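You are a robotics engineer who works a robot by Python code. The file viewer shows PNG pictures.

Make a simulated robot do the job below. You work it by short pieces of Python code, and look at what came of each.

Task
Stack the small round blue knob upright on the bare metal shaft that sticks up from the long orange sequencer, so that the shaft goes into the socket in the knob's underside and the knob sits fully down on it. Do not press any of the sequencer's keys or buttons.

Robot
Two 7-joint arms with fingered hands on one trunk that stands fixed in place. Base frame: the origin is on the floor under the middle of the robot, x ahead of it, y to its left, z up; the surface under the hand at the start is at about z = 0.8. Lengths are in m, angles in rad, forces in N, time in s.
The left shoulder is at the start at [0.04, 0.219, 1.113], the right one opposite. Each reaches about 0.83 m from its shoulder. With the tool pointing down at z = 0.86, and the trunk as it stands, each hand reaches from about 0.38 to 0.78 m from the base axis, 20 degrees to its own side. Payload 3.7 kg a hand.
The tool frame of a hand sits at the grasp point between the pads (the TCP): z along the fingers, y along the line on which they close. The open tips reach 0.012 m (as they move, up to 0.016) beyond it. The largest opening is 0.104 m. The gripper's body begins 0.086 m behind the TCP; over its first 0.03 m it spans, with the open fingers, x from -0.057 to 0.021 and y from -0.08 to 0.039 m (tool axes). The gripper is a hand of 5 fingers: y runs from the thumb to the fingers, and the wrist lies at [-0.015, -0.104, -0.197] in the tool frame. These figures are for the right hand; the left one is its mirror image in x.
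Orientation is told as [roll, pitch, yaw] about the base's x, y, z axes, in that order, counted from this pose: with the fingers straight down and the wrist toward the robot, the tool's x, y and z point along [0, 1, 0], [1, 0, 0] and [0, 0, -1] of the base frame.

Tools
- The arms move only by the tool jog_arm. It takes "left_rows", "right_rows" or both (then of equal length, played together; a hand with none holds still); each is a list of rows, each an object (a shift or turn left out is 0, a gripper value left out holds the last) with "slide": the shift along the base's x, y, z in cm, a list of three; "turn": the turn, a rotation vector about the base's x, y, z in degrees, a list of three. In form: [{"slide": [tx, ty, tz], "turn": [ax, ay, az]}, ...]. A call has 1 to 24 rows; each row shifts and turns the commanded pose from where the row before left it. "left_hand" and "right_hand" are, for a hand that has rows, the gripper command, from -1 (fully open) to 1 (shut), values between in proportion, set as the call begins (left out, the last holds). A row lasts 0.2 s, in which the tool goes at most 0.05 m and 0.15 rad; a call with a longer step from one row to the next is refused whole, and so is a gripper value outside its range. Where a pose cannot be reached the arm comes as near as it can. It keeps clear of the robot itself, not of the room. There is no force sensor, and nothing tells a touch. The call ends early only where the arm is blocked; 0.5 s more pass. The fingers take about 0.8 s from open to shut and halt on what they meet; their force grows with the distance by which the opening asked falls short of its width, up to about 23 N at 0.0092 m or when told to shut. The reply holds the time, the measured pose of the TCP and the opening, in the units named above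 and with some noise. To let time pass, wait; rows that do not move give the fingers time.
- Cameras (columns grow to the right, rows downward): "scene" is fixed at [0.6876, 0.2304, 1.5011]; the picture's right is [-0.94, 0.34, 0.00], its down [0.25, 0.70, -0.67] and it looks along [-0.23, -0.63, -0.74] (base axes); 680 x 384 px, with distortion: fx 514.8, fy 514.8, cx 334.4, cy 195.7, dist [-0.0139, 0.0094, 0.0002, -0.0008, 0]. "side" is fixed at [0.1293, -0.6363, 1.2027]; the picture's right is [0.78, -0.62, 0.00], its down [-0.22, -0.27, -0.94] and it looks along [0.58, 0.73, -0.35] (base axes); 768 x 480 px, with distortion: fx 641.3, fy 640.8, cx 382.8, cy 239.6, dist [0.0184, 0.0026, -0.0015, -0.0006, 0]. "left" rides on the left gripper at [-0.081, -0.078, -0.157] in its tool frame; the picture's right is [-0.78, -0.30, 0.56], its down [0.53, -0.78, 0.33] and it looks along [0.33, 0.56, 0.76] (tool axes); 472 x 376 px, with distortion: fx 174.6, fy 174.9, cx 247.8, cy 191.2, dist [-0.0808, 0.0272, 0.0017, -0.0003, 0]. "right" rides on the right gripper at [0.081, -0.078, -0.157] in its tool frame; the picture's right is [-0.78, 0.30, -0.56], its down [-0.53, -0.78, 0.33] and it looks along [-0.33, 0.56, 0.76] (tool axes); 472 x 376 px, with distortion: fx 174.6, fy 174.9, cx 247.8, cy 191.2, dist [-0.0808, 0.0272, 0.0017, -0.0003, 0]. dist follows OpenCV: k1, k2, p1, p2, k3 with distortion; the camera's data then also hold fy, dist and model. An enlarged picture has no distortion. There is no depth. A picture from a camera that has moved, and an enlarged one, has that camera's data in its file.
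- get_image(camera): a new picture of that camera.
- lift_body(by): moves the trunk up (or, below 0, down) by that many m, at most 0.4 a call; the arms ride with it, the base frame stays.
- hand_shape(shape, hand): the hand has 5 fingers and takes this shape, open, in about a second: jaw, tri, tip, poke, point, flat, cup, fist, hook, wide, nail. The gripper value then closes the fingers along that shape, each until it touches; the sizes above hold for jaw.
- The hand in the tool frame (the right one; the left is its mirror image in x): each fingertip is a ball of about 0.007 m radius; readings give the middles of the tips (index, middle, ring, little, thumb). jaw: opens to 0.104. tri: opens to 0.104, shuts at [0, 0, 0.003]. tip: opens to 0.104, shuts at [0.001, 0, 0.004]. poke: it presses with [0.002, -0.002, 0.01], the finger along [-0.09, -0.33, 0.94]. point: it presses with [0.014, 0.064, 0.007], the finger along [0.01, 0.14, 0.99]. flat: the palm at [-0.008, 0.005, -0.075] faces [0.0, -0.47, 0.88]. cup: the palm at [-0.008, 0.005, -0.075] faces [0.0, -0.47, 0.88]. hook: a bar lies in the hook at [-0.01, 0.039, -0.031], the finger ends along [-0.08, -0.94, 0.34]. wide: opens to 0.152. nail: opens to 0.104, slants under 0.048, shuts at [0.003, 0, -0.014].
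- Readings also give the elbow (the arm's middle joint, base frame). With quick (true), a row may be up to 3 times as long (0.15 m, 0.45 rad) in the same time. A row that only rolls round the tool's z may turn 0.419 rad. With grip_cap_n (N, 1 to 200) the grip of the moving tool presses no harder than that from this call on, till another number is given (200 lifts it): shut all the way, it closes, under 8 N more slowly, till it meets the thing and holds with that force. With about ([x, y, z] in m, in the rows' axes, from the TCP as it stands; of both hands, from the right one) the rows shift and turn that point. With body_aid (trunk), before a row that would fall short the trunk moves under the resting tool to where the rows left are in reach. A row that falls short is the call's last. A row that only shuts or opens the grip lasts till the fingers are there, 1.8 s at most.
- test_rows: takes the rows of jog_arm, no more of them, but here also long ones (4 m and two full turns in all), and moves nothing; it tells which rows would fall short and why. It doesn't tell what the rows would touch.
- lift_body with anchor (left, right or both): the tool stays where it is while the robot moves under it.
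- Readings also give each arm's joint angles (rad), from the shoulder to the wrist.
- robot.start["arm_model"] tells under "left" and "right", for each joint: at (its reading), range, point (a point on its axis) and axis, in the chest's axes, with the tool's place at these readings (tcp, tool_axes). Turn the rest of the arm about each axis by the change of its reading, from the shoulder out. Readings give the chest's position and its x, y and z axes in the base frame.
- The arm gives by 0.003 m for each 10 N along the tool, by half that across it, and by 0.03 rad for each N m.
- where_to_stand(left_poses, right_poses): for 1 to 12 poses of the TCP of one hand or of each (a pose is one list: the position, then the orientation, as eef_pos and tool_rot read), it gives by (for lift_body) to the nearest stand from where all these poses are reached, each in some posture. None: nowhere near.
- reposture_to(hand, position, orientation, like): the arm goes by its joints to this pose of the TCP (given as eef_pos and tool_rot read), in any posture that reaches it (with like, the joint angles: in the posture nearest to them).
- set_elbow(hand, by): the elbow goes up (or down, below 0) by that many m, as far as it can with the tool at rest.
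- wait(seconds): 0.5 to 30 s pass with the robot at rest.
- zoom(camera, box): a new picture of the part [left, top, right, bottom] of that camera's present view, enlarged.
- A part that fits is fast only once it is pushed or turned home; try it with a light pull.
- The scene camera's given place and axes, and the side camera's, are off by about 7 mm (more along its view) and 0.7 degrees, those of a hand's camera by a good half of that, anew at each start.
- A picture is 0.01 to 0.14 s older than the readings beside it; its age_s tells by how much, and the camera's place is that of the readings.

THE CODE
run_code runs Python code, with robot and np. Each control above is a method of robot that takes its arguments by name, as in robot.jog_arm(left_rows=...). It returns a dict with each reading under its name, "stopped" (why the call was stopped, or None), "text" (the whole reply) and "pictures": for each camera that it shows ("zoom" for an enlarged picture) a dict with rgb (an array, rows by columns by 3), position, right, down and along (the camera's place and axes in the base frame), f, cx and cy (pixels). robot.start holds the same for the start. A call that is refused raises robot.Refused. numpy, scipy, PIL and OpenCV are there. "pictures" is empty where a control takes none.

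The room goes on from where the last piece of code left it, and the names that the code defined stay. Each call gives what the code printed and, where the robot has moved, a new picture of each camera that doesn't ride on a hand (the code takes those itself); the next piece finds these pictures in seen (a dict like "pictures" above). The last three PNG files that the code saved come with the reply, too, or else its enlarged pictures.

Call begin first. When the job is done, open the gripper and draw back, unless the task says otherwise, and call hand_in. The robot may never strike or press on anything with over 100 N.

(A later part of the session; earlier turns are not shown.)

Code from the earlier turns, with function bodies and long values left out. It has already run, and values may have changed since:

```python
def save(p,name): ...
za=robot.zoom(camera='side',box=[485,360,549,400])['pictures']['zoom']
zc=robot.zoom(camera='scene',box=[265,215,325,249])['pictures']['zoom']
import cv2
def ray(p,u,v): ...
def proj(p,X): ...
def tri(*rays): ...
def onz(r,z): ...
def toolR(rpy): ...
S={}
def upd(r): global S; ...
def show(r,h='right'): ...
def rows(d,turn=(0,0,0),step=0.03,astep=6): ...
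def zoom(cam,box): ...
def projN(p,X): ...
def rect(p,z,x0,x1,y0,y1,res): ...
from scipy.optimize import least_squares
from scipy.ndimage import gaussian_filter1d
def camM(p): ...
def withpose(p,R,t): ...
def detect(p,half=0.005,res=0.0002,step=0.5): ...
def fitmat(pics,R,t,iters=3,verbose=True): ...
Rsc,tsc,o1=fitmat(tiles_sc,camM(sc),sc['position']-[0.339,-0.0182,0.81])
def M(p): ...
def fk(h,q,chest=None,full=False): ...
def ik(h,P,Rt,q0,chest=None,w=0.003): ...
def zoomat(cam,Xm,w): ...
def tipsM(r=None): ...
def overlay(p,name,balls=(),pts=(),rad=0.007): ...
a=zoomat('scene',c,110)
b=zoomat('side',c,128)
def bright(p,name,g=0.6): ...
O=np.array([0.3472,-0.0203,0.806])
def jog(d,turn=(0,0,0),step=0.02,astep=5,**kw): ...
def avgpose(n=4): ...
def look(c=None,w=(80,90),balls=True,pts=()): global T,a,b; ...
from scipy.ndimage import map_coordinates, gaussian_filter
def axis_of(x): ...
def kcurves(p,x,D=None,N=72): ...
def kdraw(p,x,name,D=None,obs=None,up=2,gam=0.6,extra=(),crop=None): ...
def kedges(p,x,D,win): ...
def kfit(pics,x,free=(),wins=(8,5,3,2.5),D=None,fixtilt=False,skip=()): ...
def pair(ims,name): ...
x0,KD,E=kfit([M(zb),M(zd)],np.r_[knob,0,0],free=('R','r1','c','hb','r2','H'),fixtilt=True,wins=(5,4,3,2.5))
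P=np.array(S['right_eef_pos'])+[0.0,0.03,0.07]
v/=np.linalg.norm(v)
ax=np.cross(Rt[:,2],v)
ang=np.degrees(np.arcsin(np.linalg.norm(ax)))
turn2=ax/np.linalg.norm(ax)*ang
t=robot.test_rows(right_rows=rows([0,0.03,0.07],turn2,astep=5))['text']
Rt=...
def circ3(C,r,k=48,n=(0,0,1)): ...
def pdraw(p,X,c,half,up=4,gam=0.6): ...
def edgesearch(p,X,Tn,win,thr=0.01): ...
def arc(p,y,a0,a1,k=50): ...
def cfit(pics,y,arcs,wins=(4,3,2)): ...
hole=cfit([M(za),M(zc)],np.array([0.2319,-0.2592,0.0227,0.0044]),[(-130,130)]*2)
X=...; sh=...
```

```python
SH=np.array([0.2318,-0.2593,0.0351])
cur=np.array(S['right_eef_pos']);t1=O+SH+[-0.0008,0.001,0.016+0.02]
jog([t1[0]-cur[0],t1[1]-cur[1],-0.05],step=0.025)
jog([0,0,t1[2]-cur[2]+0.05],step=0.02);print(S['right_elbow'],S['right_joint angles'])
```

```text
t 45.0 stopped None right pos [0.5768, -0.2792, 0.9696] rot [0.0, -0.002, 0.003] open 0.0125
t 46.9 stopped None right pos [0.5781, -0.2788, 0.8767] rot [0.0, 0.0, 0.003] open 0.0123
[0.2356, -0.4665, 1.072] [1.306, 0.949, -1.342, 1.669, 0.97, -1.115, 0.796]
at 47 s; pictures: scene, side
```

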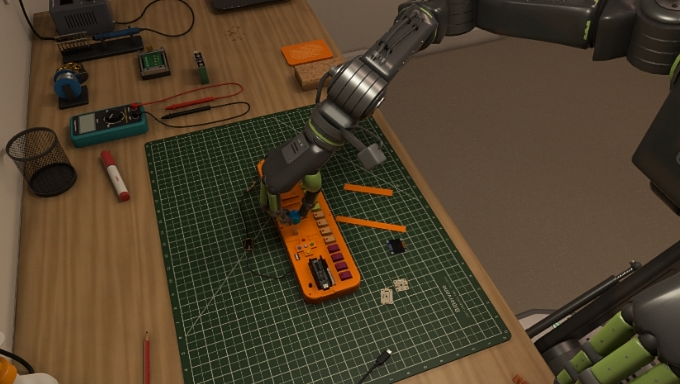

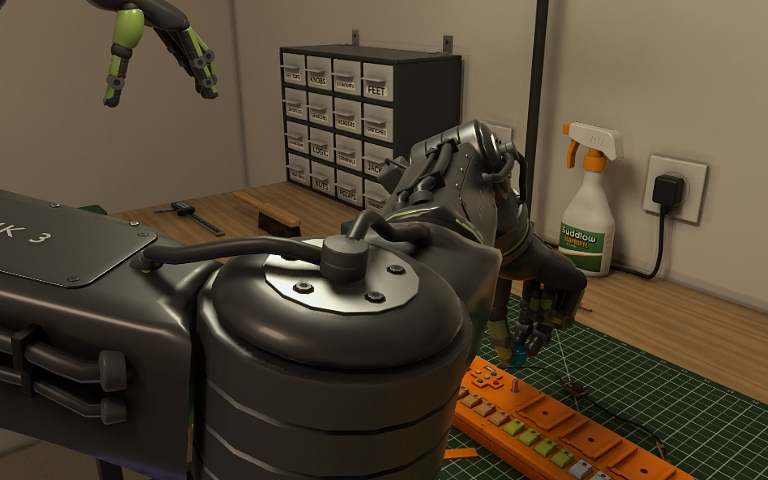

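```python
xk=None;lastP=None
def meas(init=None,wins=(10,6,4,3,2.5),draw=True,skip=()):
    global a,b,xk,lastP
    P=np.array(S['right_eef_pos'])
    if init is None: init=np.r_[xk[:3]+P-lastP,xk[3:]]
    c=(init[:3]-[0,0,0.008])*0.6+0.4*(SH-[0,0,0.008])
    a=zoomat('scene',c,60);b=zoomat('side',c,96)
    x,_,E=kfit([b,a],init,wins=wins,skip=skip)
    xk=x;lastP=P
    bot=x[:3]-KD['H']*axis_of(x)
    print('  bottom - shaft top (mm)',((bot-SH)*1000).round(2),' top - TCP',((x[:3]+O-P)*1000).round(2))
    if draw:
        ex=np.vstack([circ3(SH-[0,0,0.0003],0.003,16),circ3(hole[:3],hole[3],16)])
        pair([kdraw(p,x,None,obs=e[1],extra=ex,crop=1.0,up=2) for p,e in zip([b,a],E)],'b.png')
    return bot-SH
P=np.array(S['right_eef_pos'])
d=meas(np.r_[P-O+[0.0008,-0.001,0],0.03,0.01],wins=(14,10,6,4,3,2.5))
```

```text
Traceback (most recent call last):
  File "code23", line 18, in <module>
    d=meas(np.r_[P-O+[0.0008,-0.001,0],0.03,0.01],wins=(14,10,6,4,3,2.5))
  File "code23", line 9, in meas
    x,_,E=kfit([b,a],init,wins=wins,skip=skip)
          ~~~~^^^^^^^^^^^^^^^^^^^^^^^^^^^^^^^^
  File "code16", line 65, in kfit
    s=least_squares(f,np.r_[x,[D[k] for k in free]],loss='cauchy',f_scale=1.0,x_scale=np.r_[[1e-3]*3,.1,.1,[1e-3]*len(free)])
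  File "code16", line 62, in f
    X,_,L=kcurves(p,y[:5],D2);o.append(((projN(p,X[I])-uv)*nn).sum(1)*~np.isin(L[I],skip))
                                                 ~^^^
IndexError: index 142 is out of bounds for axis 0 with size 142
at 47 s; pictures: 092_zoom.png, 093_zoom.png
```

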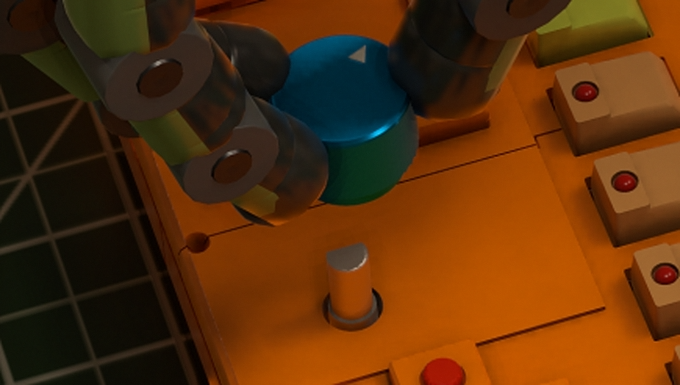

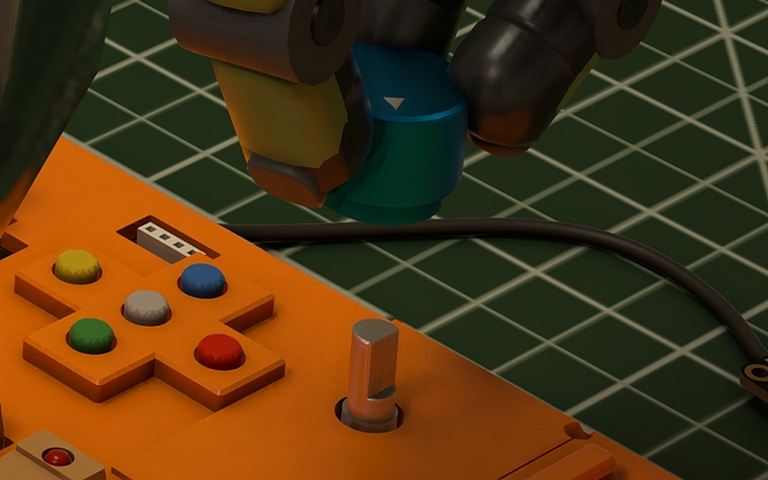

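```python
def kcurves(p,x,D=None,N=72):
    D=D or KD
    n=axis_of(x);C=np.array(x[:3])
    v=p['position']-C;e1=v-(v@n)*n;e1/=np.linalg.norm(e1);e2=np.cross(n,e1)
    Xs=[];Ts=[];Ls=[]
    def circ(r,d,a0,a1,lab,k):
        t=np.radians(np.linspace(a0,a1,k))[:,None]
        Xs.append(C-d*n+r*(np.cos(t)*e1+np.sin(t)*e2));Ts.append(-np.sin(t)*e1+np.cos(t)*e2);Ls.extend([lab]*k)
    v0=p['position']-SH;high=v0[2]/np.linalg.norm(v0)>0.68
    if high: circ(D['R'],D['c'],95,265,'back',30)
    else: circ(D['r1'],0,115,245,'back',30)
    circ(D['r1'],0,-70,70,'topf',24)
    circ(D['R'],D['c'],-80,80,'cham',24)
    circ(D['R'],D['hb'],-88,88,'bodyb',36)
    if not high: circ(D['r2'],D['H'],-75,75,'skirt',30)
    for s in(-1,1):
        d=np.linspace(D['c']+0.0005,D['hb']-0.0005,14)[:,None]
        Xs.append(C-d*n+s*D['R']*e2);Ts.append(n+0*d);Ls.extend(['side']*14)
    return np.vstack(Xs),np.vstack(Ts),np.array(Ls)
def kedges(p,x,D,win):
    X,Tn,L=kcurves(p,x,D);uv=projN(p,X);t=projN(p,X+Tn*1e-4)-uv;t/=np.linalg.norm(t,axis=1)[:,None];nn=np.c_[-t[:,1],t[:,0]]
    im=gaussian_filter((p['rgb']/255.)**0.6,(1,1,0))
    s=np.arange(-win,win+.01,0.25);res=[]
    for i in range(len(uv)):
        prof=0
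        for k in(-2,0,2):
            q=uv[i]+s[:,None]*nn[i]+k*t[i]
            prof=prof+np.stack([map_coordinates(im[...,ch],[q[:,1],q[:,0]],order=1,mode='nearest') for ch in range(3)],1)/3
        gr=np.linalg.norm(np.gradient(gaussian_filter1d(prof,2,axis=0),0.25,axis=0),axis=1)
        j=gr.argmax()
        if j<2 or j>len(s)-3 or gr[j]<0.005: continue
        bl=max(((e[2]+e[1])/2-e[0])/e.sum() for e in (prof[0],prof[-1]))
        if bl<0.13: continue
        res.append((i,uv[i]+s[j]*nn[i],nn[i]))
    return np.array([r[0] for r in res]),np.array([r[1] for r in res]),np.array([r[2] for r in res])
X0,e=tri(ray(a,343,86),ray(b,391,82));print(X0,e)
d=meas(np.r_[X0,0.03,0.01],wins=(6,4,3,2.5))
```

```text
[ 0.2301 -0.2594  0.0715] [np.float64(0.0002923222782580241), np.float64(0.00029232227825805784)]
fit [ 0.2306 -0.2588  0.0717  0.0312  0.003 ] tilt deg [1.8 0.2] n 153 med 0.33
  bottom - shaft top (mm) [-1.67  0.43 20.59]  top - TCP [-0.27 -0.32  1.05]
at 47 s; pictures: b.png
```

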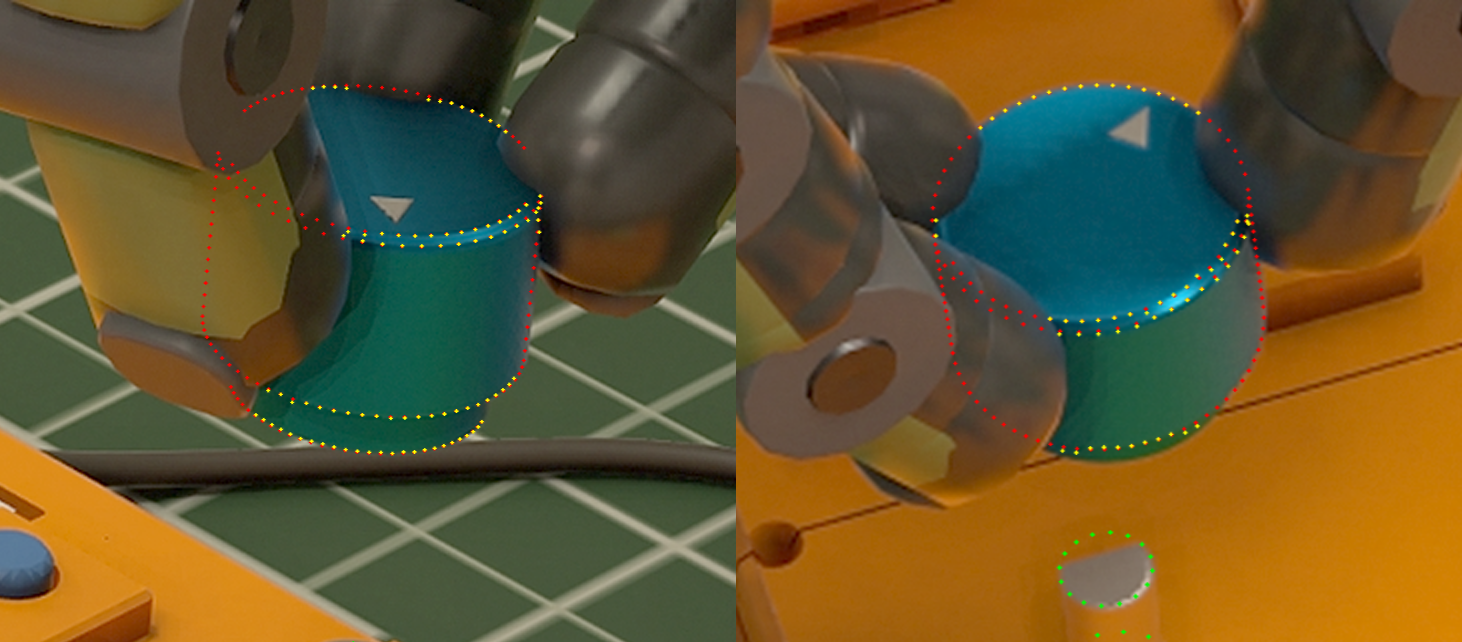

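```python
jog([0.0012,-0.0004,-0.0156],[0.2,-1.8,0],step=0.005)
upd(robot.wait(seconds=1));show(S);print(S['right_elbow'],S['chest position'])
xk[3:]=0
d=meas()
```

```text
t 48.2 stopped None right pos [0.5788, -0.2804, 0.8626] rot [0.003, -0.03, 0.001] open 0.0123
t 49.2 stopped None right pos [0.5787, -0.2806, 0.8625] rot [0.003, -0.03, 0.001] open 0.0121
[0.232, -0.4675, 1.0639] [0.0017, -0.0013, 1.1184]
fit [ 0.2318 -0.2589  0.0567  0.0043 -0.0013] tilt deg [ 0.2 -0.1] n 143 med 0.28
  bottom - shaft top (mm) [-0.07  0.37  5.58]  top - TCP [0.3  1.35 0.25]
at 49 s; pictures: scene, side, b.png
```

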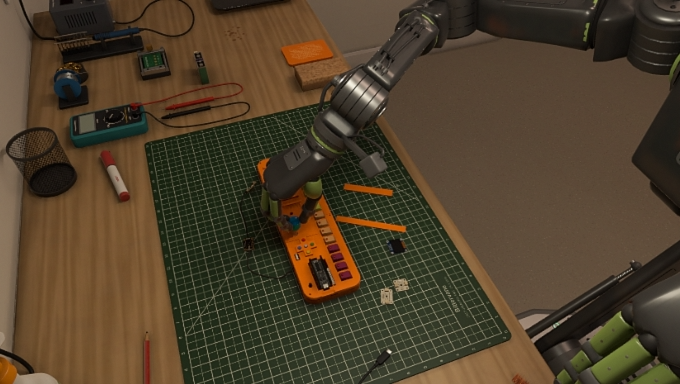

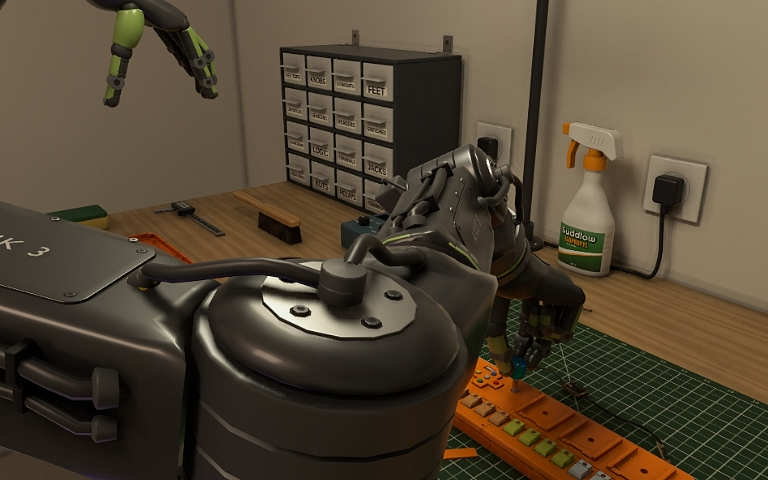

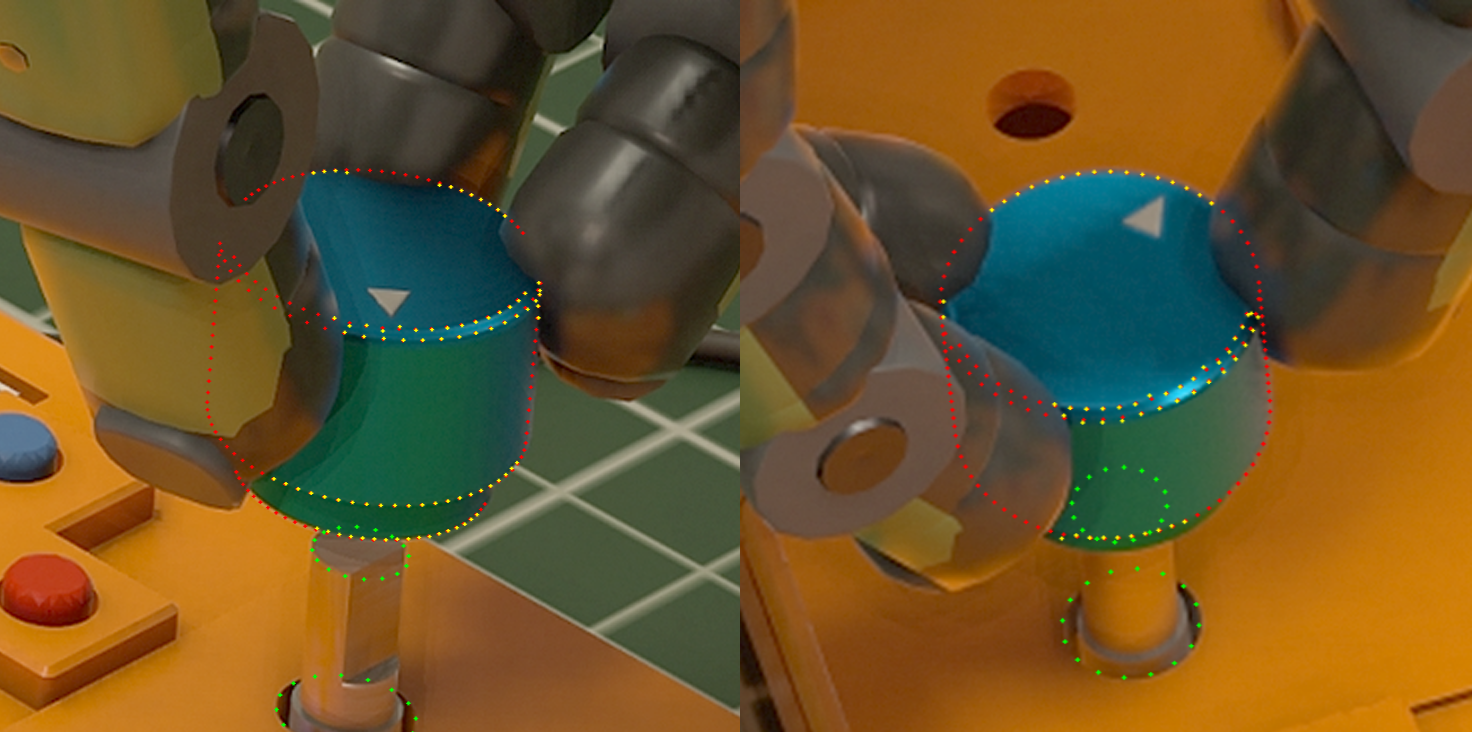

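```python
jog([0.00005,-0.0002,-0.0043],step=0.002)
upd(robot.wait(seconds=1));show(S)
d=meas(np.r_[xk[:3]+[0,-0.0002,-0.0043],xk[3:]],wins=(6,4,3,2.5))
```

```text
t 50.2 stopped None right pos [0.5779, -0.2786, 0.858] rot [0.001, -0.03, 0.001] open 0.0121
t 51.2 stopped None right pos [0.5779, -0.2785, 0.8581] rot [0.003, -0.03, 0.001] open 0.0116
fit [ 0.2319 -0.2592  0.053  -0.0017 -0.0029] tilt deg [-0.1 -0.2] n 140 med 0.3
  bottom - shaft top (mm) [0.15 0.11 1.88]  top - TCP [ 1.23 -1.04  0.94]
at 51 s; pictures: scene, side, b.png
```

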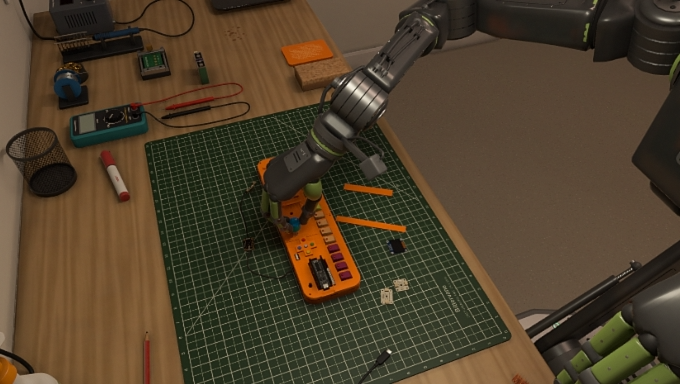

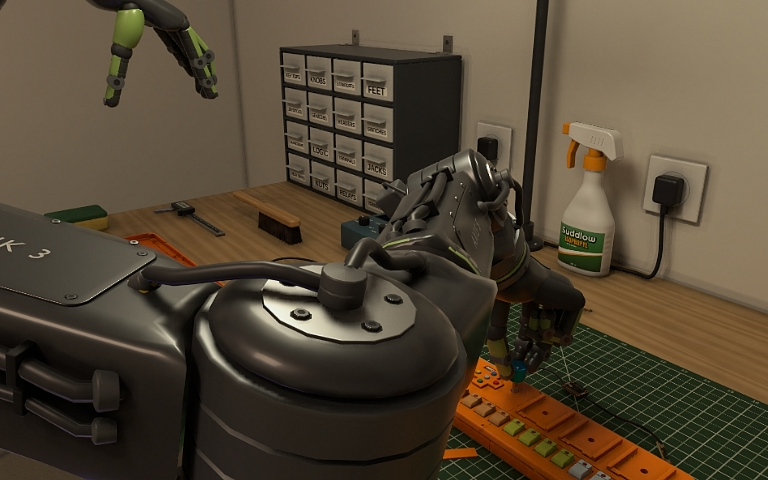

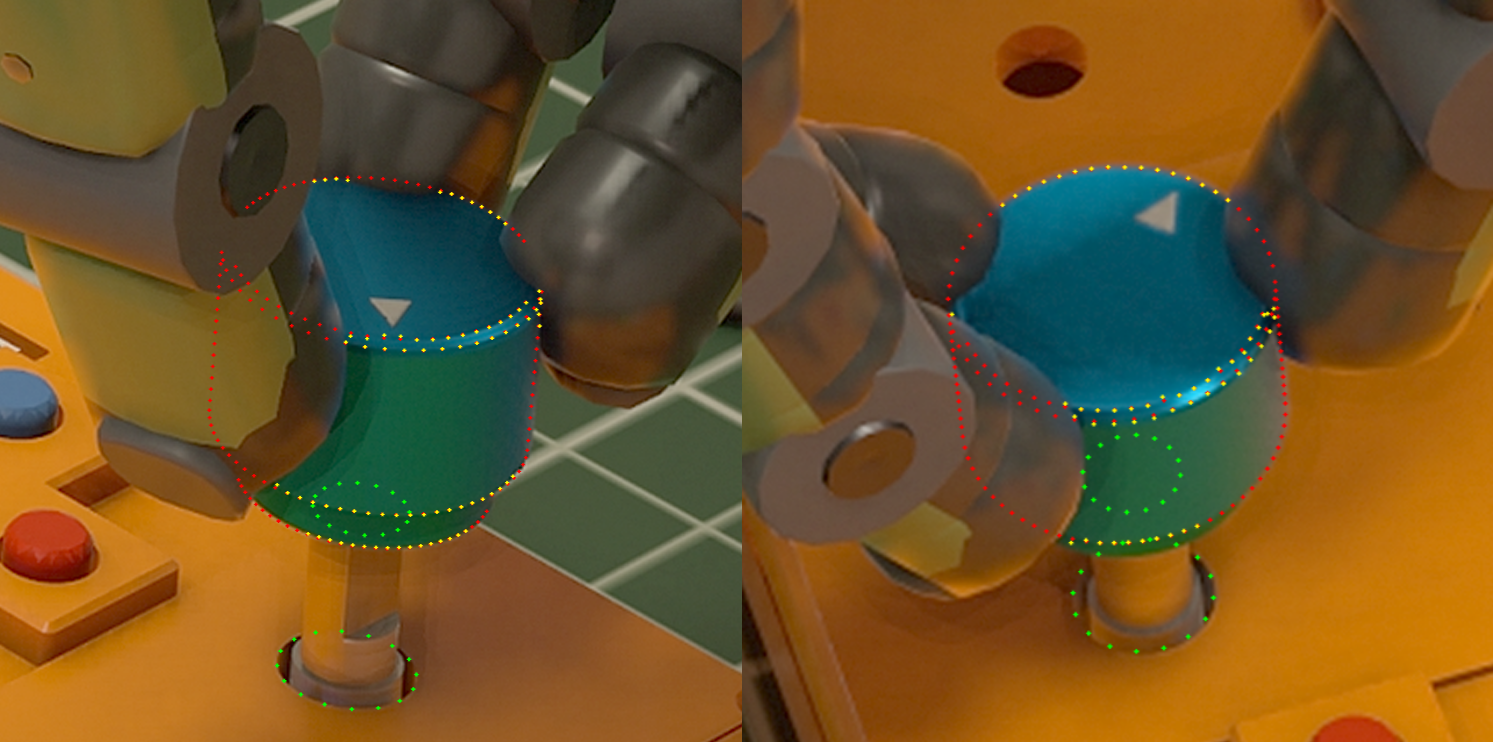

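```python
jog([-0.0001,0,-0.004],step=0.001)
upd(robot.wait(seconds=0.7));show(S);print(S['right_fingertips'])
d=meas(np.r_[xk[:3]+[0,0,-0.0035],xk[3:]],wins=(10,6,4,3,2.5))
```

```text
t 52.6 stopped None right pos [0.5787, -0.2795, 0.8537] rot [0.003, -0.028, 0.001] open 0.0116
t 53.3 stopped None right pos [0.5788, -0.2795, 0.8537] rot [0.003, -0.028, 0.001] open 0.0123
[[0.0083, 0.0123, 0.0042], [-0.0085, 0.0118, 0.0041], [-0.0251, -0.0046, -0.0662], [-0.0373, -0.0054, -0.0706], [-0.0006, -0.0155, 0.0031]]
fit [ 0.2319 -0.2596  0.0488  0.0098 -0.0174] tilt deg [ 0.6 -1. ] n 134 med 0.37
  bottom - shaft top (mm) [-0.01 -0.06 -2.36]  top - TCP [ 0.35 -0.44  1.1 ]
at 53 s; pictures: scene, side, b.png
```

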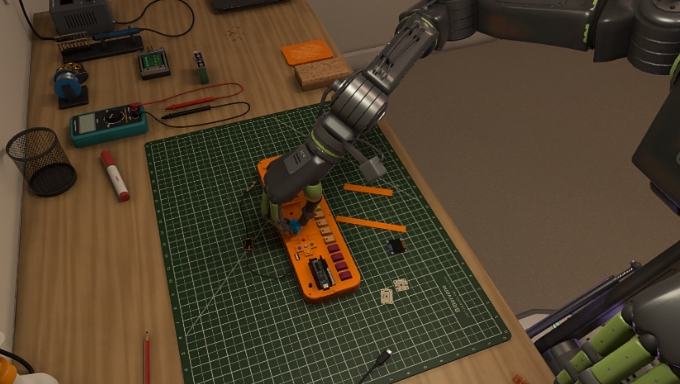

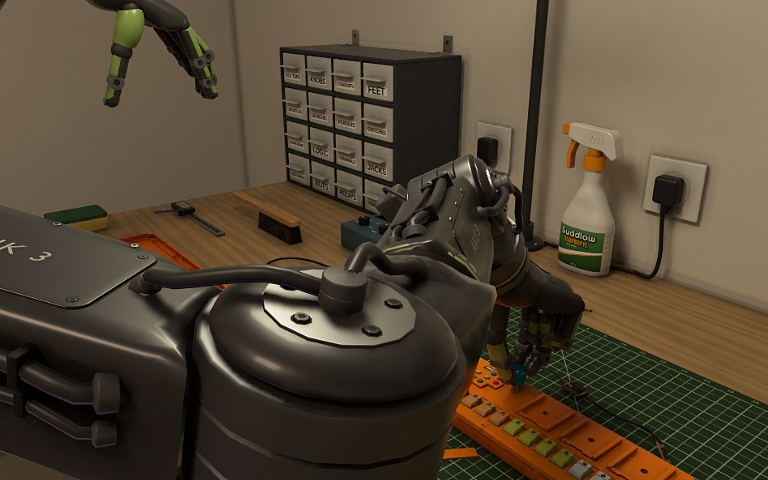

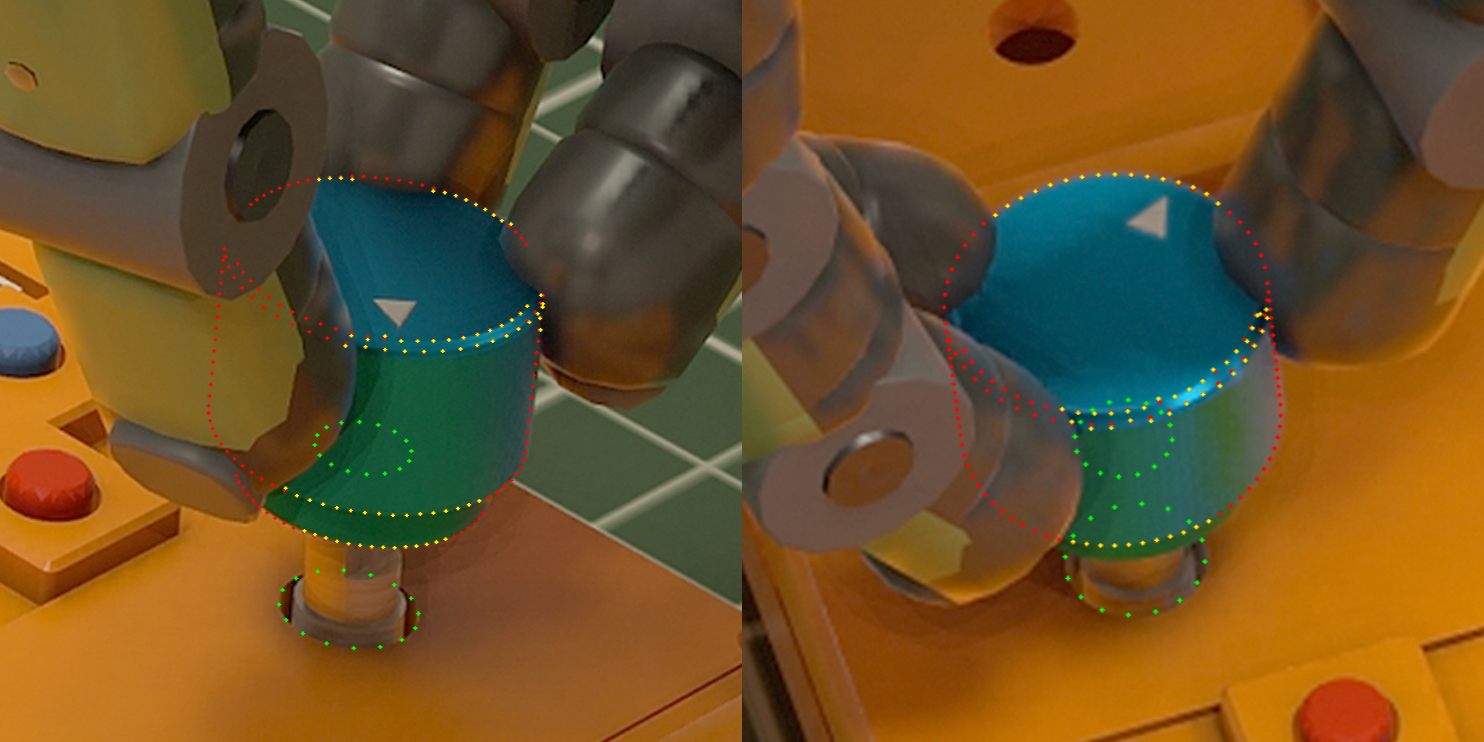

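```python
jog([-0.0001,0.0003,-0.001],step=0.001)
jog([0,0,-0.003],step=0.001)
upd(robot.wait(seconds=0.7));show(S);print(S['right_fingertips'])
d=meas(np.r_[SH[:2],xk[2]-0.004,0,0],wins=(10,6,4,3,2.5))
```

```text
t 53.7 stopped None right pos [0.5788, -0.2796, 0.8535] rot [0.003, -0.03, 0.001] open 0.0123
t 54.5 stopped None right pos [0.5792, -0.2791, 0.8501] rot [0.003, -0.028, 0.001] open 0.0123
t 55.2 stopped None right pos [0.5792, -0.2791, 0.8501] rot [0.003, -0.028, 0.001] open 0.0123
[[0.0083, 0.0123, 0.0042], [-0.0083, 0.0119, 0.0035], [-0.0251, -0.0046, -0.0662], [-0.0373, -0.0054, -0.0706], [-0.0002, -0.0151, 0.0038]]
fit [ 0.2319 -0.2595  0.0448  0.0021 -0.01  ] tilt deg [ 0.1 -0.6] n 135 med 0.3
  bottom - shaft top (mm) [ 0.03 -0.07 -6.39]  top - TCP [-0.14 -0.73  0.67]
at 55 s; pictures: scene, side, b.png
```

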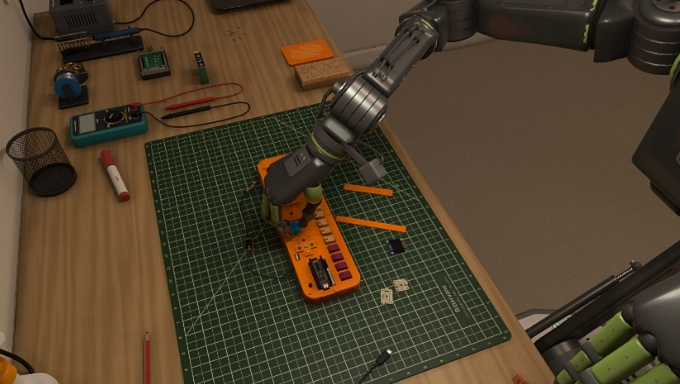

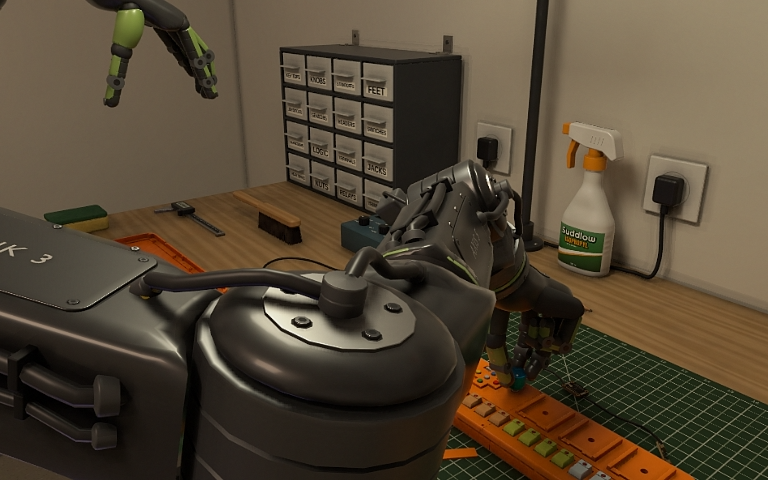

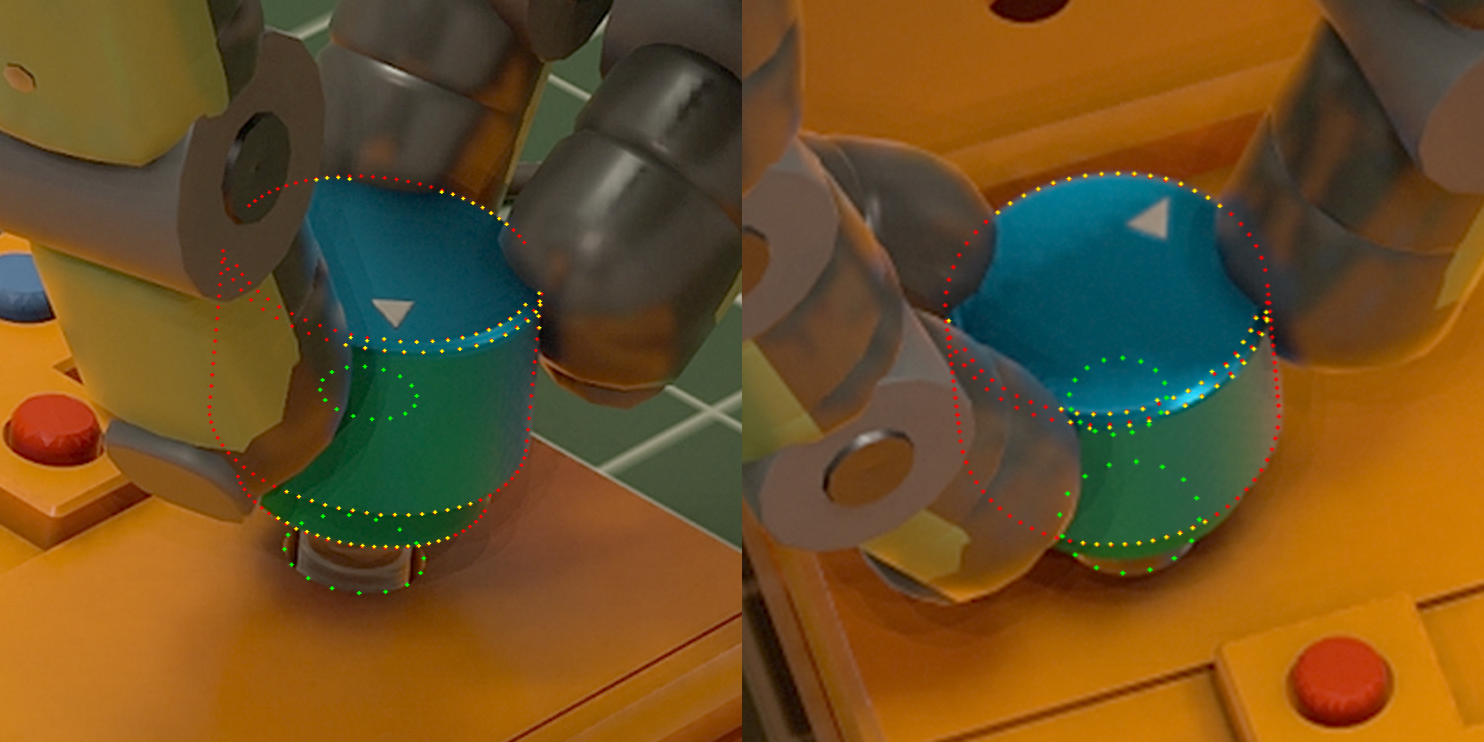

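```python
for dz in (0.002,0.0012,0.001):
    z0=xk[2]
    jog([0,0.00005,-dz],step=0.0007)
    upd(robot.wait(seconds=0.7))
    d=meas(np.r_[SH[:2],xk[2]-dz*0.8,0,0],wins=(8,6,4,3,2.5))
    print('   moved',(z0-xk[2])*1000,'of',dz*1000)
    if z0-xk[2]<dz*0.5: break
```

```text
t 56.0 stopped None right pos [0.5789, -0.2797, 0.848] rot [0.003, -0.03, 0.001] open 0.0123
fit [ 0.2321 -0.259   0.0426  0.0036  0.0026] tilt deg [0.2 0.2] n 134 med 0.28
  bottom - shaft top (mm) [ 0.26  0.24 -8.53]  top - TCP [0.41 0.28 0.74]
   moved 2.1334377548911725 of 2.0
t 57.4 stopped None right pos [0.5794, -0.2799, 0.8471] rot [0.003, -0.03, 0.001] open 0.0123
fit [ 0.2321 -0.259   0.0411  0.0055 -0.0001] tilt deg [ 0.3 -0. ] n 136 med 0.3
  bottom - shaft top (mm) [  0.22   0.25 -10.1 ]  top - TCP [-0.09  0.45  0.06]
   moved 1.5771321636617943 of 1.2
t 58.8 stopped None right pos [0.5794, -0.2798, 0.8468] rot [0.003, -0.03, 0.001] open 0.0123
fit [ 0.2321 -0.2591  0.0407  0.0055 -0.0013] tilt deg [ 0.3 -0.1] n 134 med 0.28
  bottom - shaft top (mm) [  0.22   0.21 -10.46]  top - TCP [ 0.61 -0.21  0.41]
   moved 0.3526724858870234 of 1.0
at 59 s; pictures: scene, side, b.png
```

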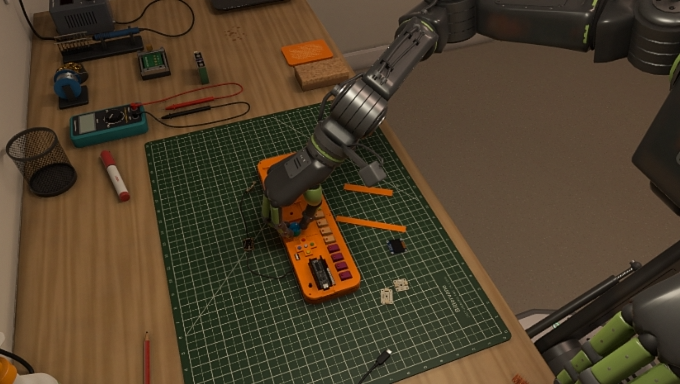

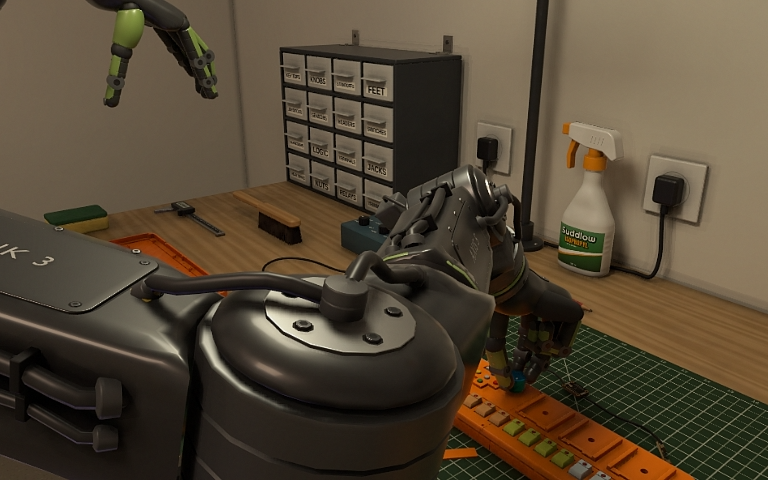

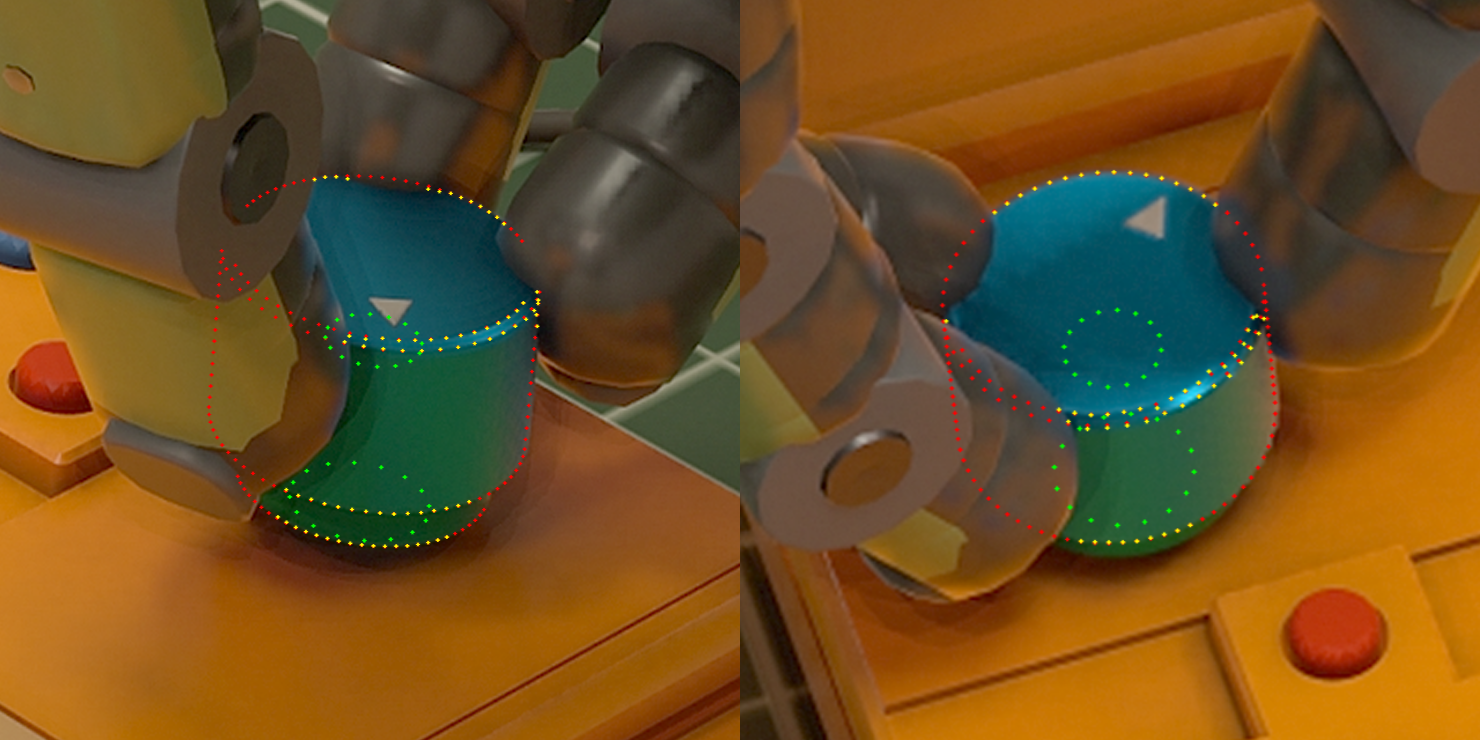

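```python
for dz in (0.0007,0.0007):
    z0=xk[2]
    jog([-0.00005,-0.00005,-dz],step=0.0007)
    upd(robot.wait(seconds=0.7));print(S['right_fingertips'])
    d=meas(np.r_[SH[:2],xk[2]-dz*0.5,0,0],wins=(8,6,4,3,2.5))
    print('   moved',(z0-xk[2])*1000,'of',dz*1000)
    if z0-xk[2]<dz*0.25: break
```

```text
t 59.9 stopped None right pos [0.5787, -0.2793, 0.8461] rot [0.003, -0.03, 0.001] open 0.0123
[[0.0083, 0.0123, 0.0042], [-0.0083, 0.0119, 0.0035], [-0.0251, -0.0046, -0.0662], [-0.0373, -0.0054, -0.0706], [-0.0002, -0.0151, 0.0038]]
fit [ 0.2321 -0.2592  0.0404  0.0056 -0.0019] tilt deg [ 0.3 -0.1] n 138 med 0.28
  bottom - shaft top (mm) [  0.23   0.13 -10.79]  top - TCP [ 0.62 -0.2   0.28]
   moved 0.33232964295095563 of 0.7
t 61.3 stopped None right pos [0.5787, -0.2794, 0.8458] rot [0.003, -0.03, 0.001] open 0.0117
[[0.0083, 0.0123, 0.0042], [-0.0083, 0.0119, 0.0035], [-0.0251, -0.0046, -0.0662], [-0.0373, -0.0054, -0.0706], [0.001, -0.0153, 0.003]]
fit [ 0.2321 -0.259   0.0399  0.0029  0.0017] tilt deg [0.2 0.1] n 136 med 0.27
  bottom - shaft top (mm) [  0.27   0.26 -11.24]  top - TCP [0.31 0.08 1.53]
   moved 0.44783464245744253 of 0.7
at 62 s; pictures: scene, side, b.png
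```

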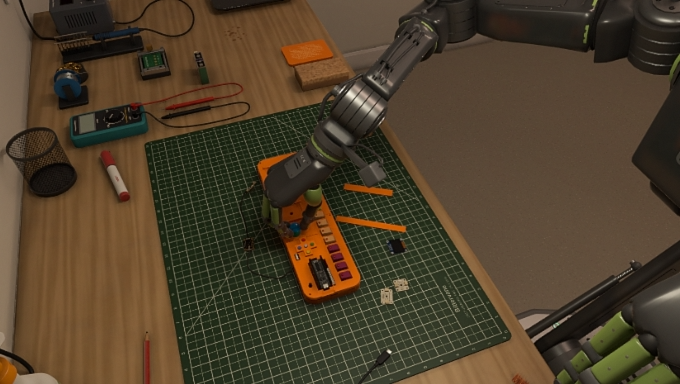

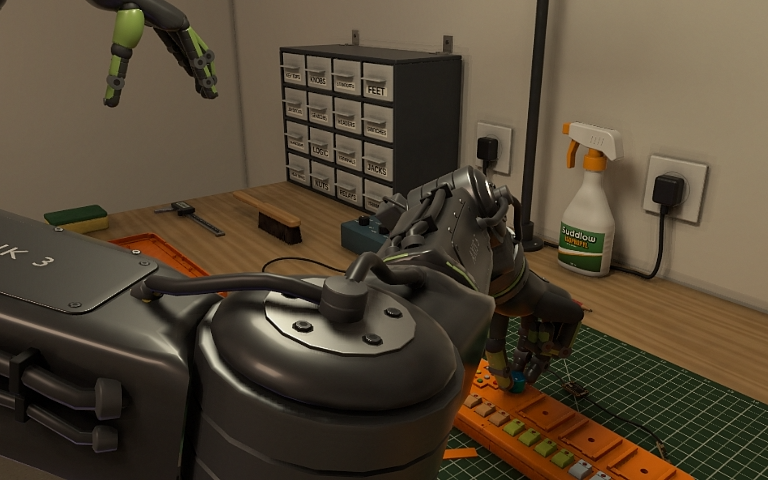

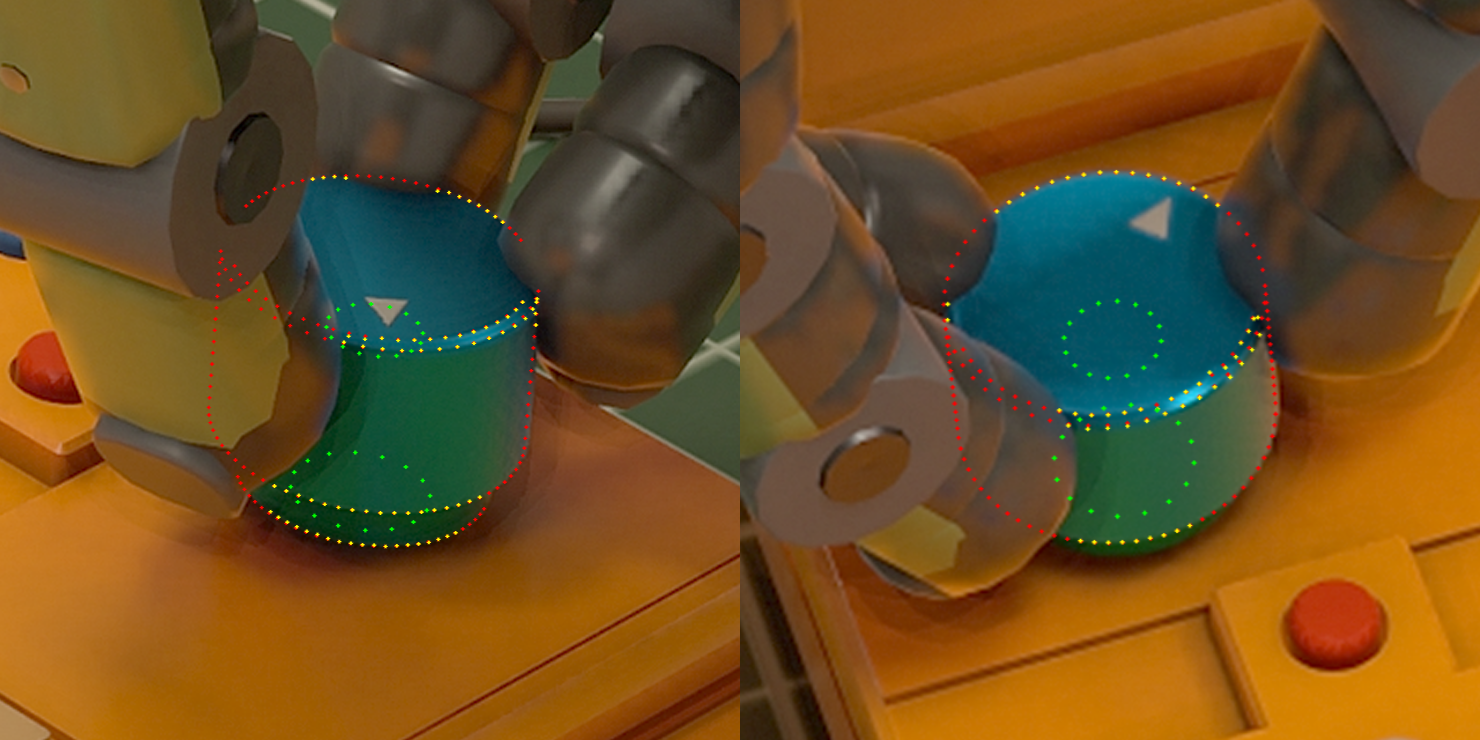

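```python
for dz in (0.0006,0.0006,0.0006):
    z0=xk[2]
    jog([0,0,-dz],step=0.0007)
    upd(robot.wait(seconds=0.7));print(S['right_fingertips'])
    d=meas(np.r_[SH[:2],xk[2]-dz*0.5,0,0],wins=(8,6,4,3,2.5))
    print('   moved',(z0-xk[2])*1000,'of',dz*1000)
    if z0-xk[2]<dz*0.2: break
```

```text
t 62.6 stopped None right pos [0.579, -0.2794, 0.8442] rot [0.003, -0.03, 0.001] open 0.0115
[[0.0083, 0.0123, 0.0042], [-0.0083, 0.0119, 0.0035], [-0.0251, -0.0046, -0.0662], [-0.0373, -0.0054, -0.0706], [0.0005, -0.015, 0.003]]
fit [ 0.2321 -0.259   0.0399  0.0025  0.001 ] tilt deg [0.1 0.1] n 136 med 0.28
  bottom - shaft top (mm) [  0.29   0.25 -11.27]  top - TCP [0.33 0.07 1.8 ]
   moved 0.03491308977369989 of 0.6
at 63 s; pictures: scene, side, b.png
```

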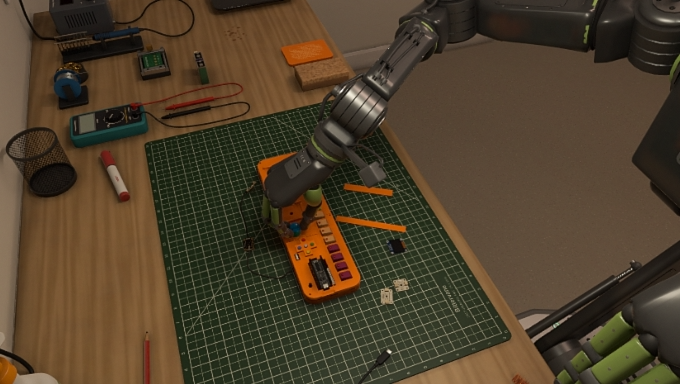

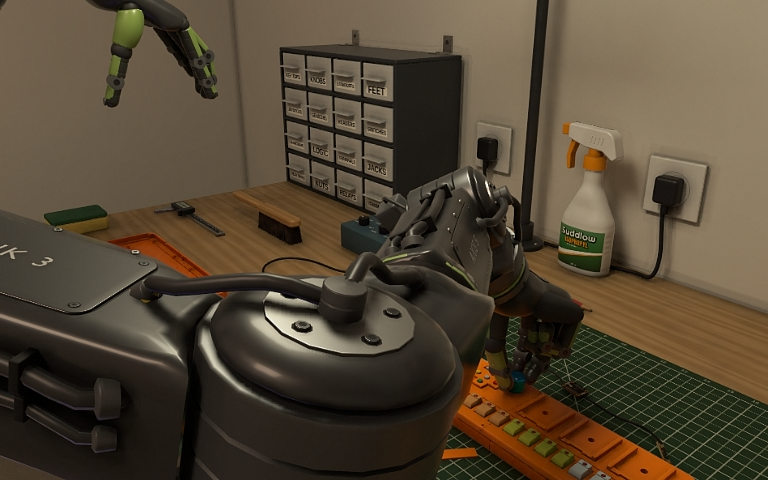

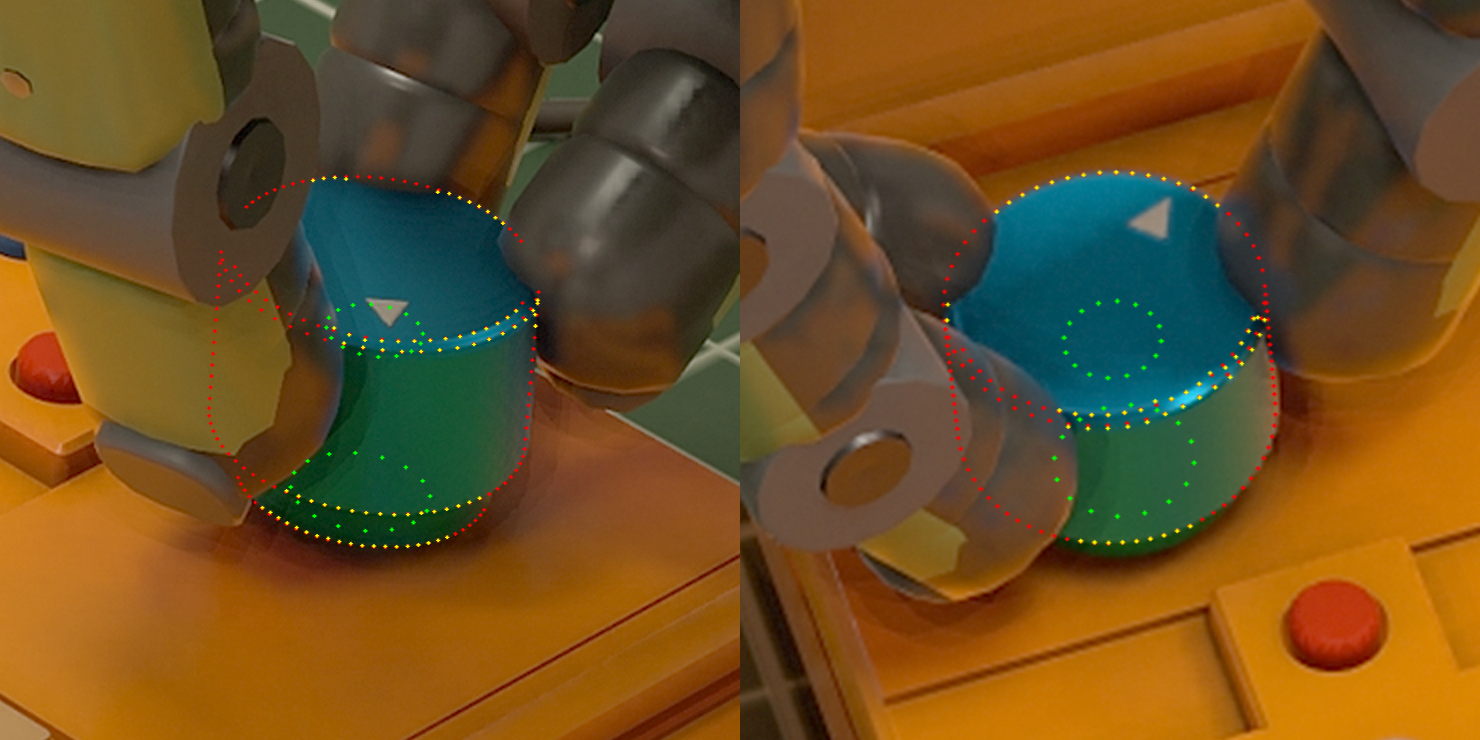

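```python
z0=xk[2]
jog([0,0,-0.0007]);upd(robot.wait(seconds=0.7))
d=meas(np.r_[SH[:2],xk[2],0,0],wins=(8,6,4,3,2.5));print('   moved',(z0-xk[2])*1000)
if z0-xk[2]<0.00015:
    jog([0,0,0.0008])
    jog([0,0,0],right_hand=0.55);upd(robot.wait(seconds=0.7));show(S);print(S['right_fingertips'])
    d=meas(np.r_[SH[:2],xk[2],0,0],wins=(8,6,4,3,2.5))
    look(c=SH,w=(80,100),balls=False)
```

```text
t 63.6 stopped None right pos [0.579, -0.2794, 0.8441] rot [0.001, -0.03, 0.001] open 0.0116
fit [ 0.2319 -0.2591  0.0409  0.0057  0.0065] tilt deg [0.3 0.4] n 136 med 0.26
  bottom - shaft top (mm) [  0.01   0.13 -10.26]  top - TCP [ 0.21 -0.17  2.31]
   moved -1.011139328345477
t 64.7 stopped None right pos [0.5789, -0.2792, 0.8446] rot [0.001, -0.03, 0.001] open 0.0129
t 66.0 stopped None right pos [0.5784, -0.2797, 0.8441] rot [0.003, -0.028, 0.001] open 0.0244
t 66.7 stopped None right pos [0.5784, -0.2798, 0.8443] rot [0.003, -0.03, 0.001] open 0.0242
[[0.0091, 0.0181, 0.0039], [-0.0086, 0.018, 0.0033], [-0.0253, -0.0061, -0.0564], [-0.0363, -0.0084, -0.062], [0.0007, -0.0186, 0.0029]]
fit [ 0.2319 -0.2591  0.0409  0.0031  0.0061] tilt deg [0.2 0.3] n 197 med 0.29
  bottom - shaft top (mm) [  0.05   0.15 -10.22]  top - TCP [0.7  0.44 2.64]
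at 67 s; pictures: scene, side, a.png, b.png
```

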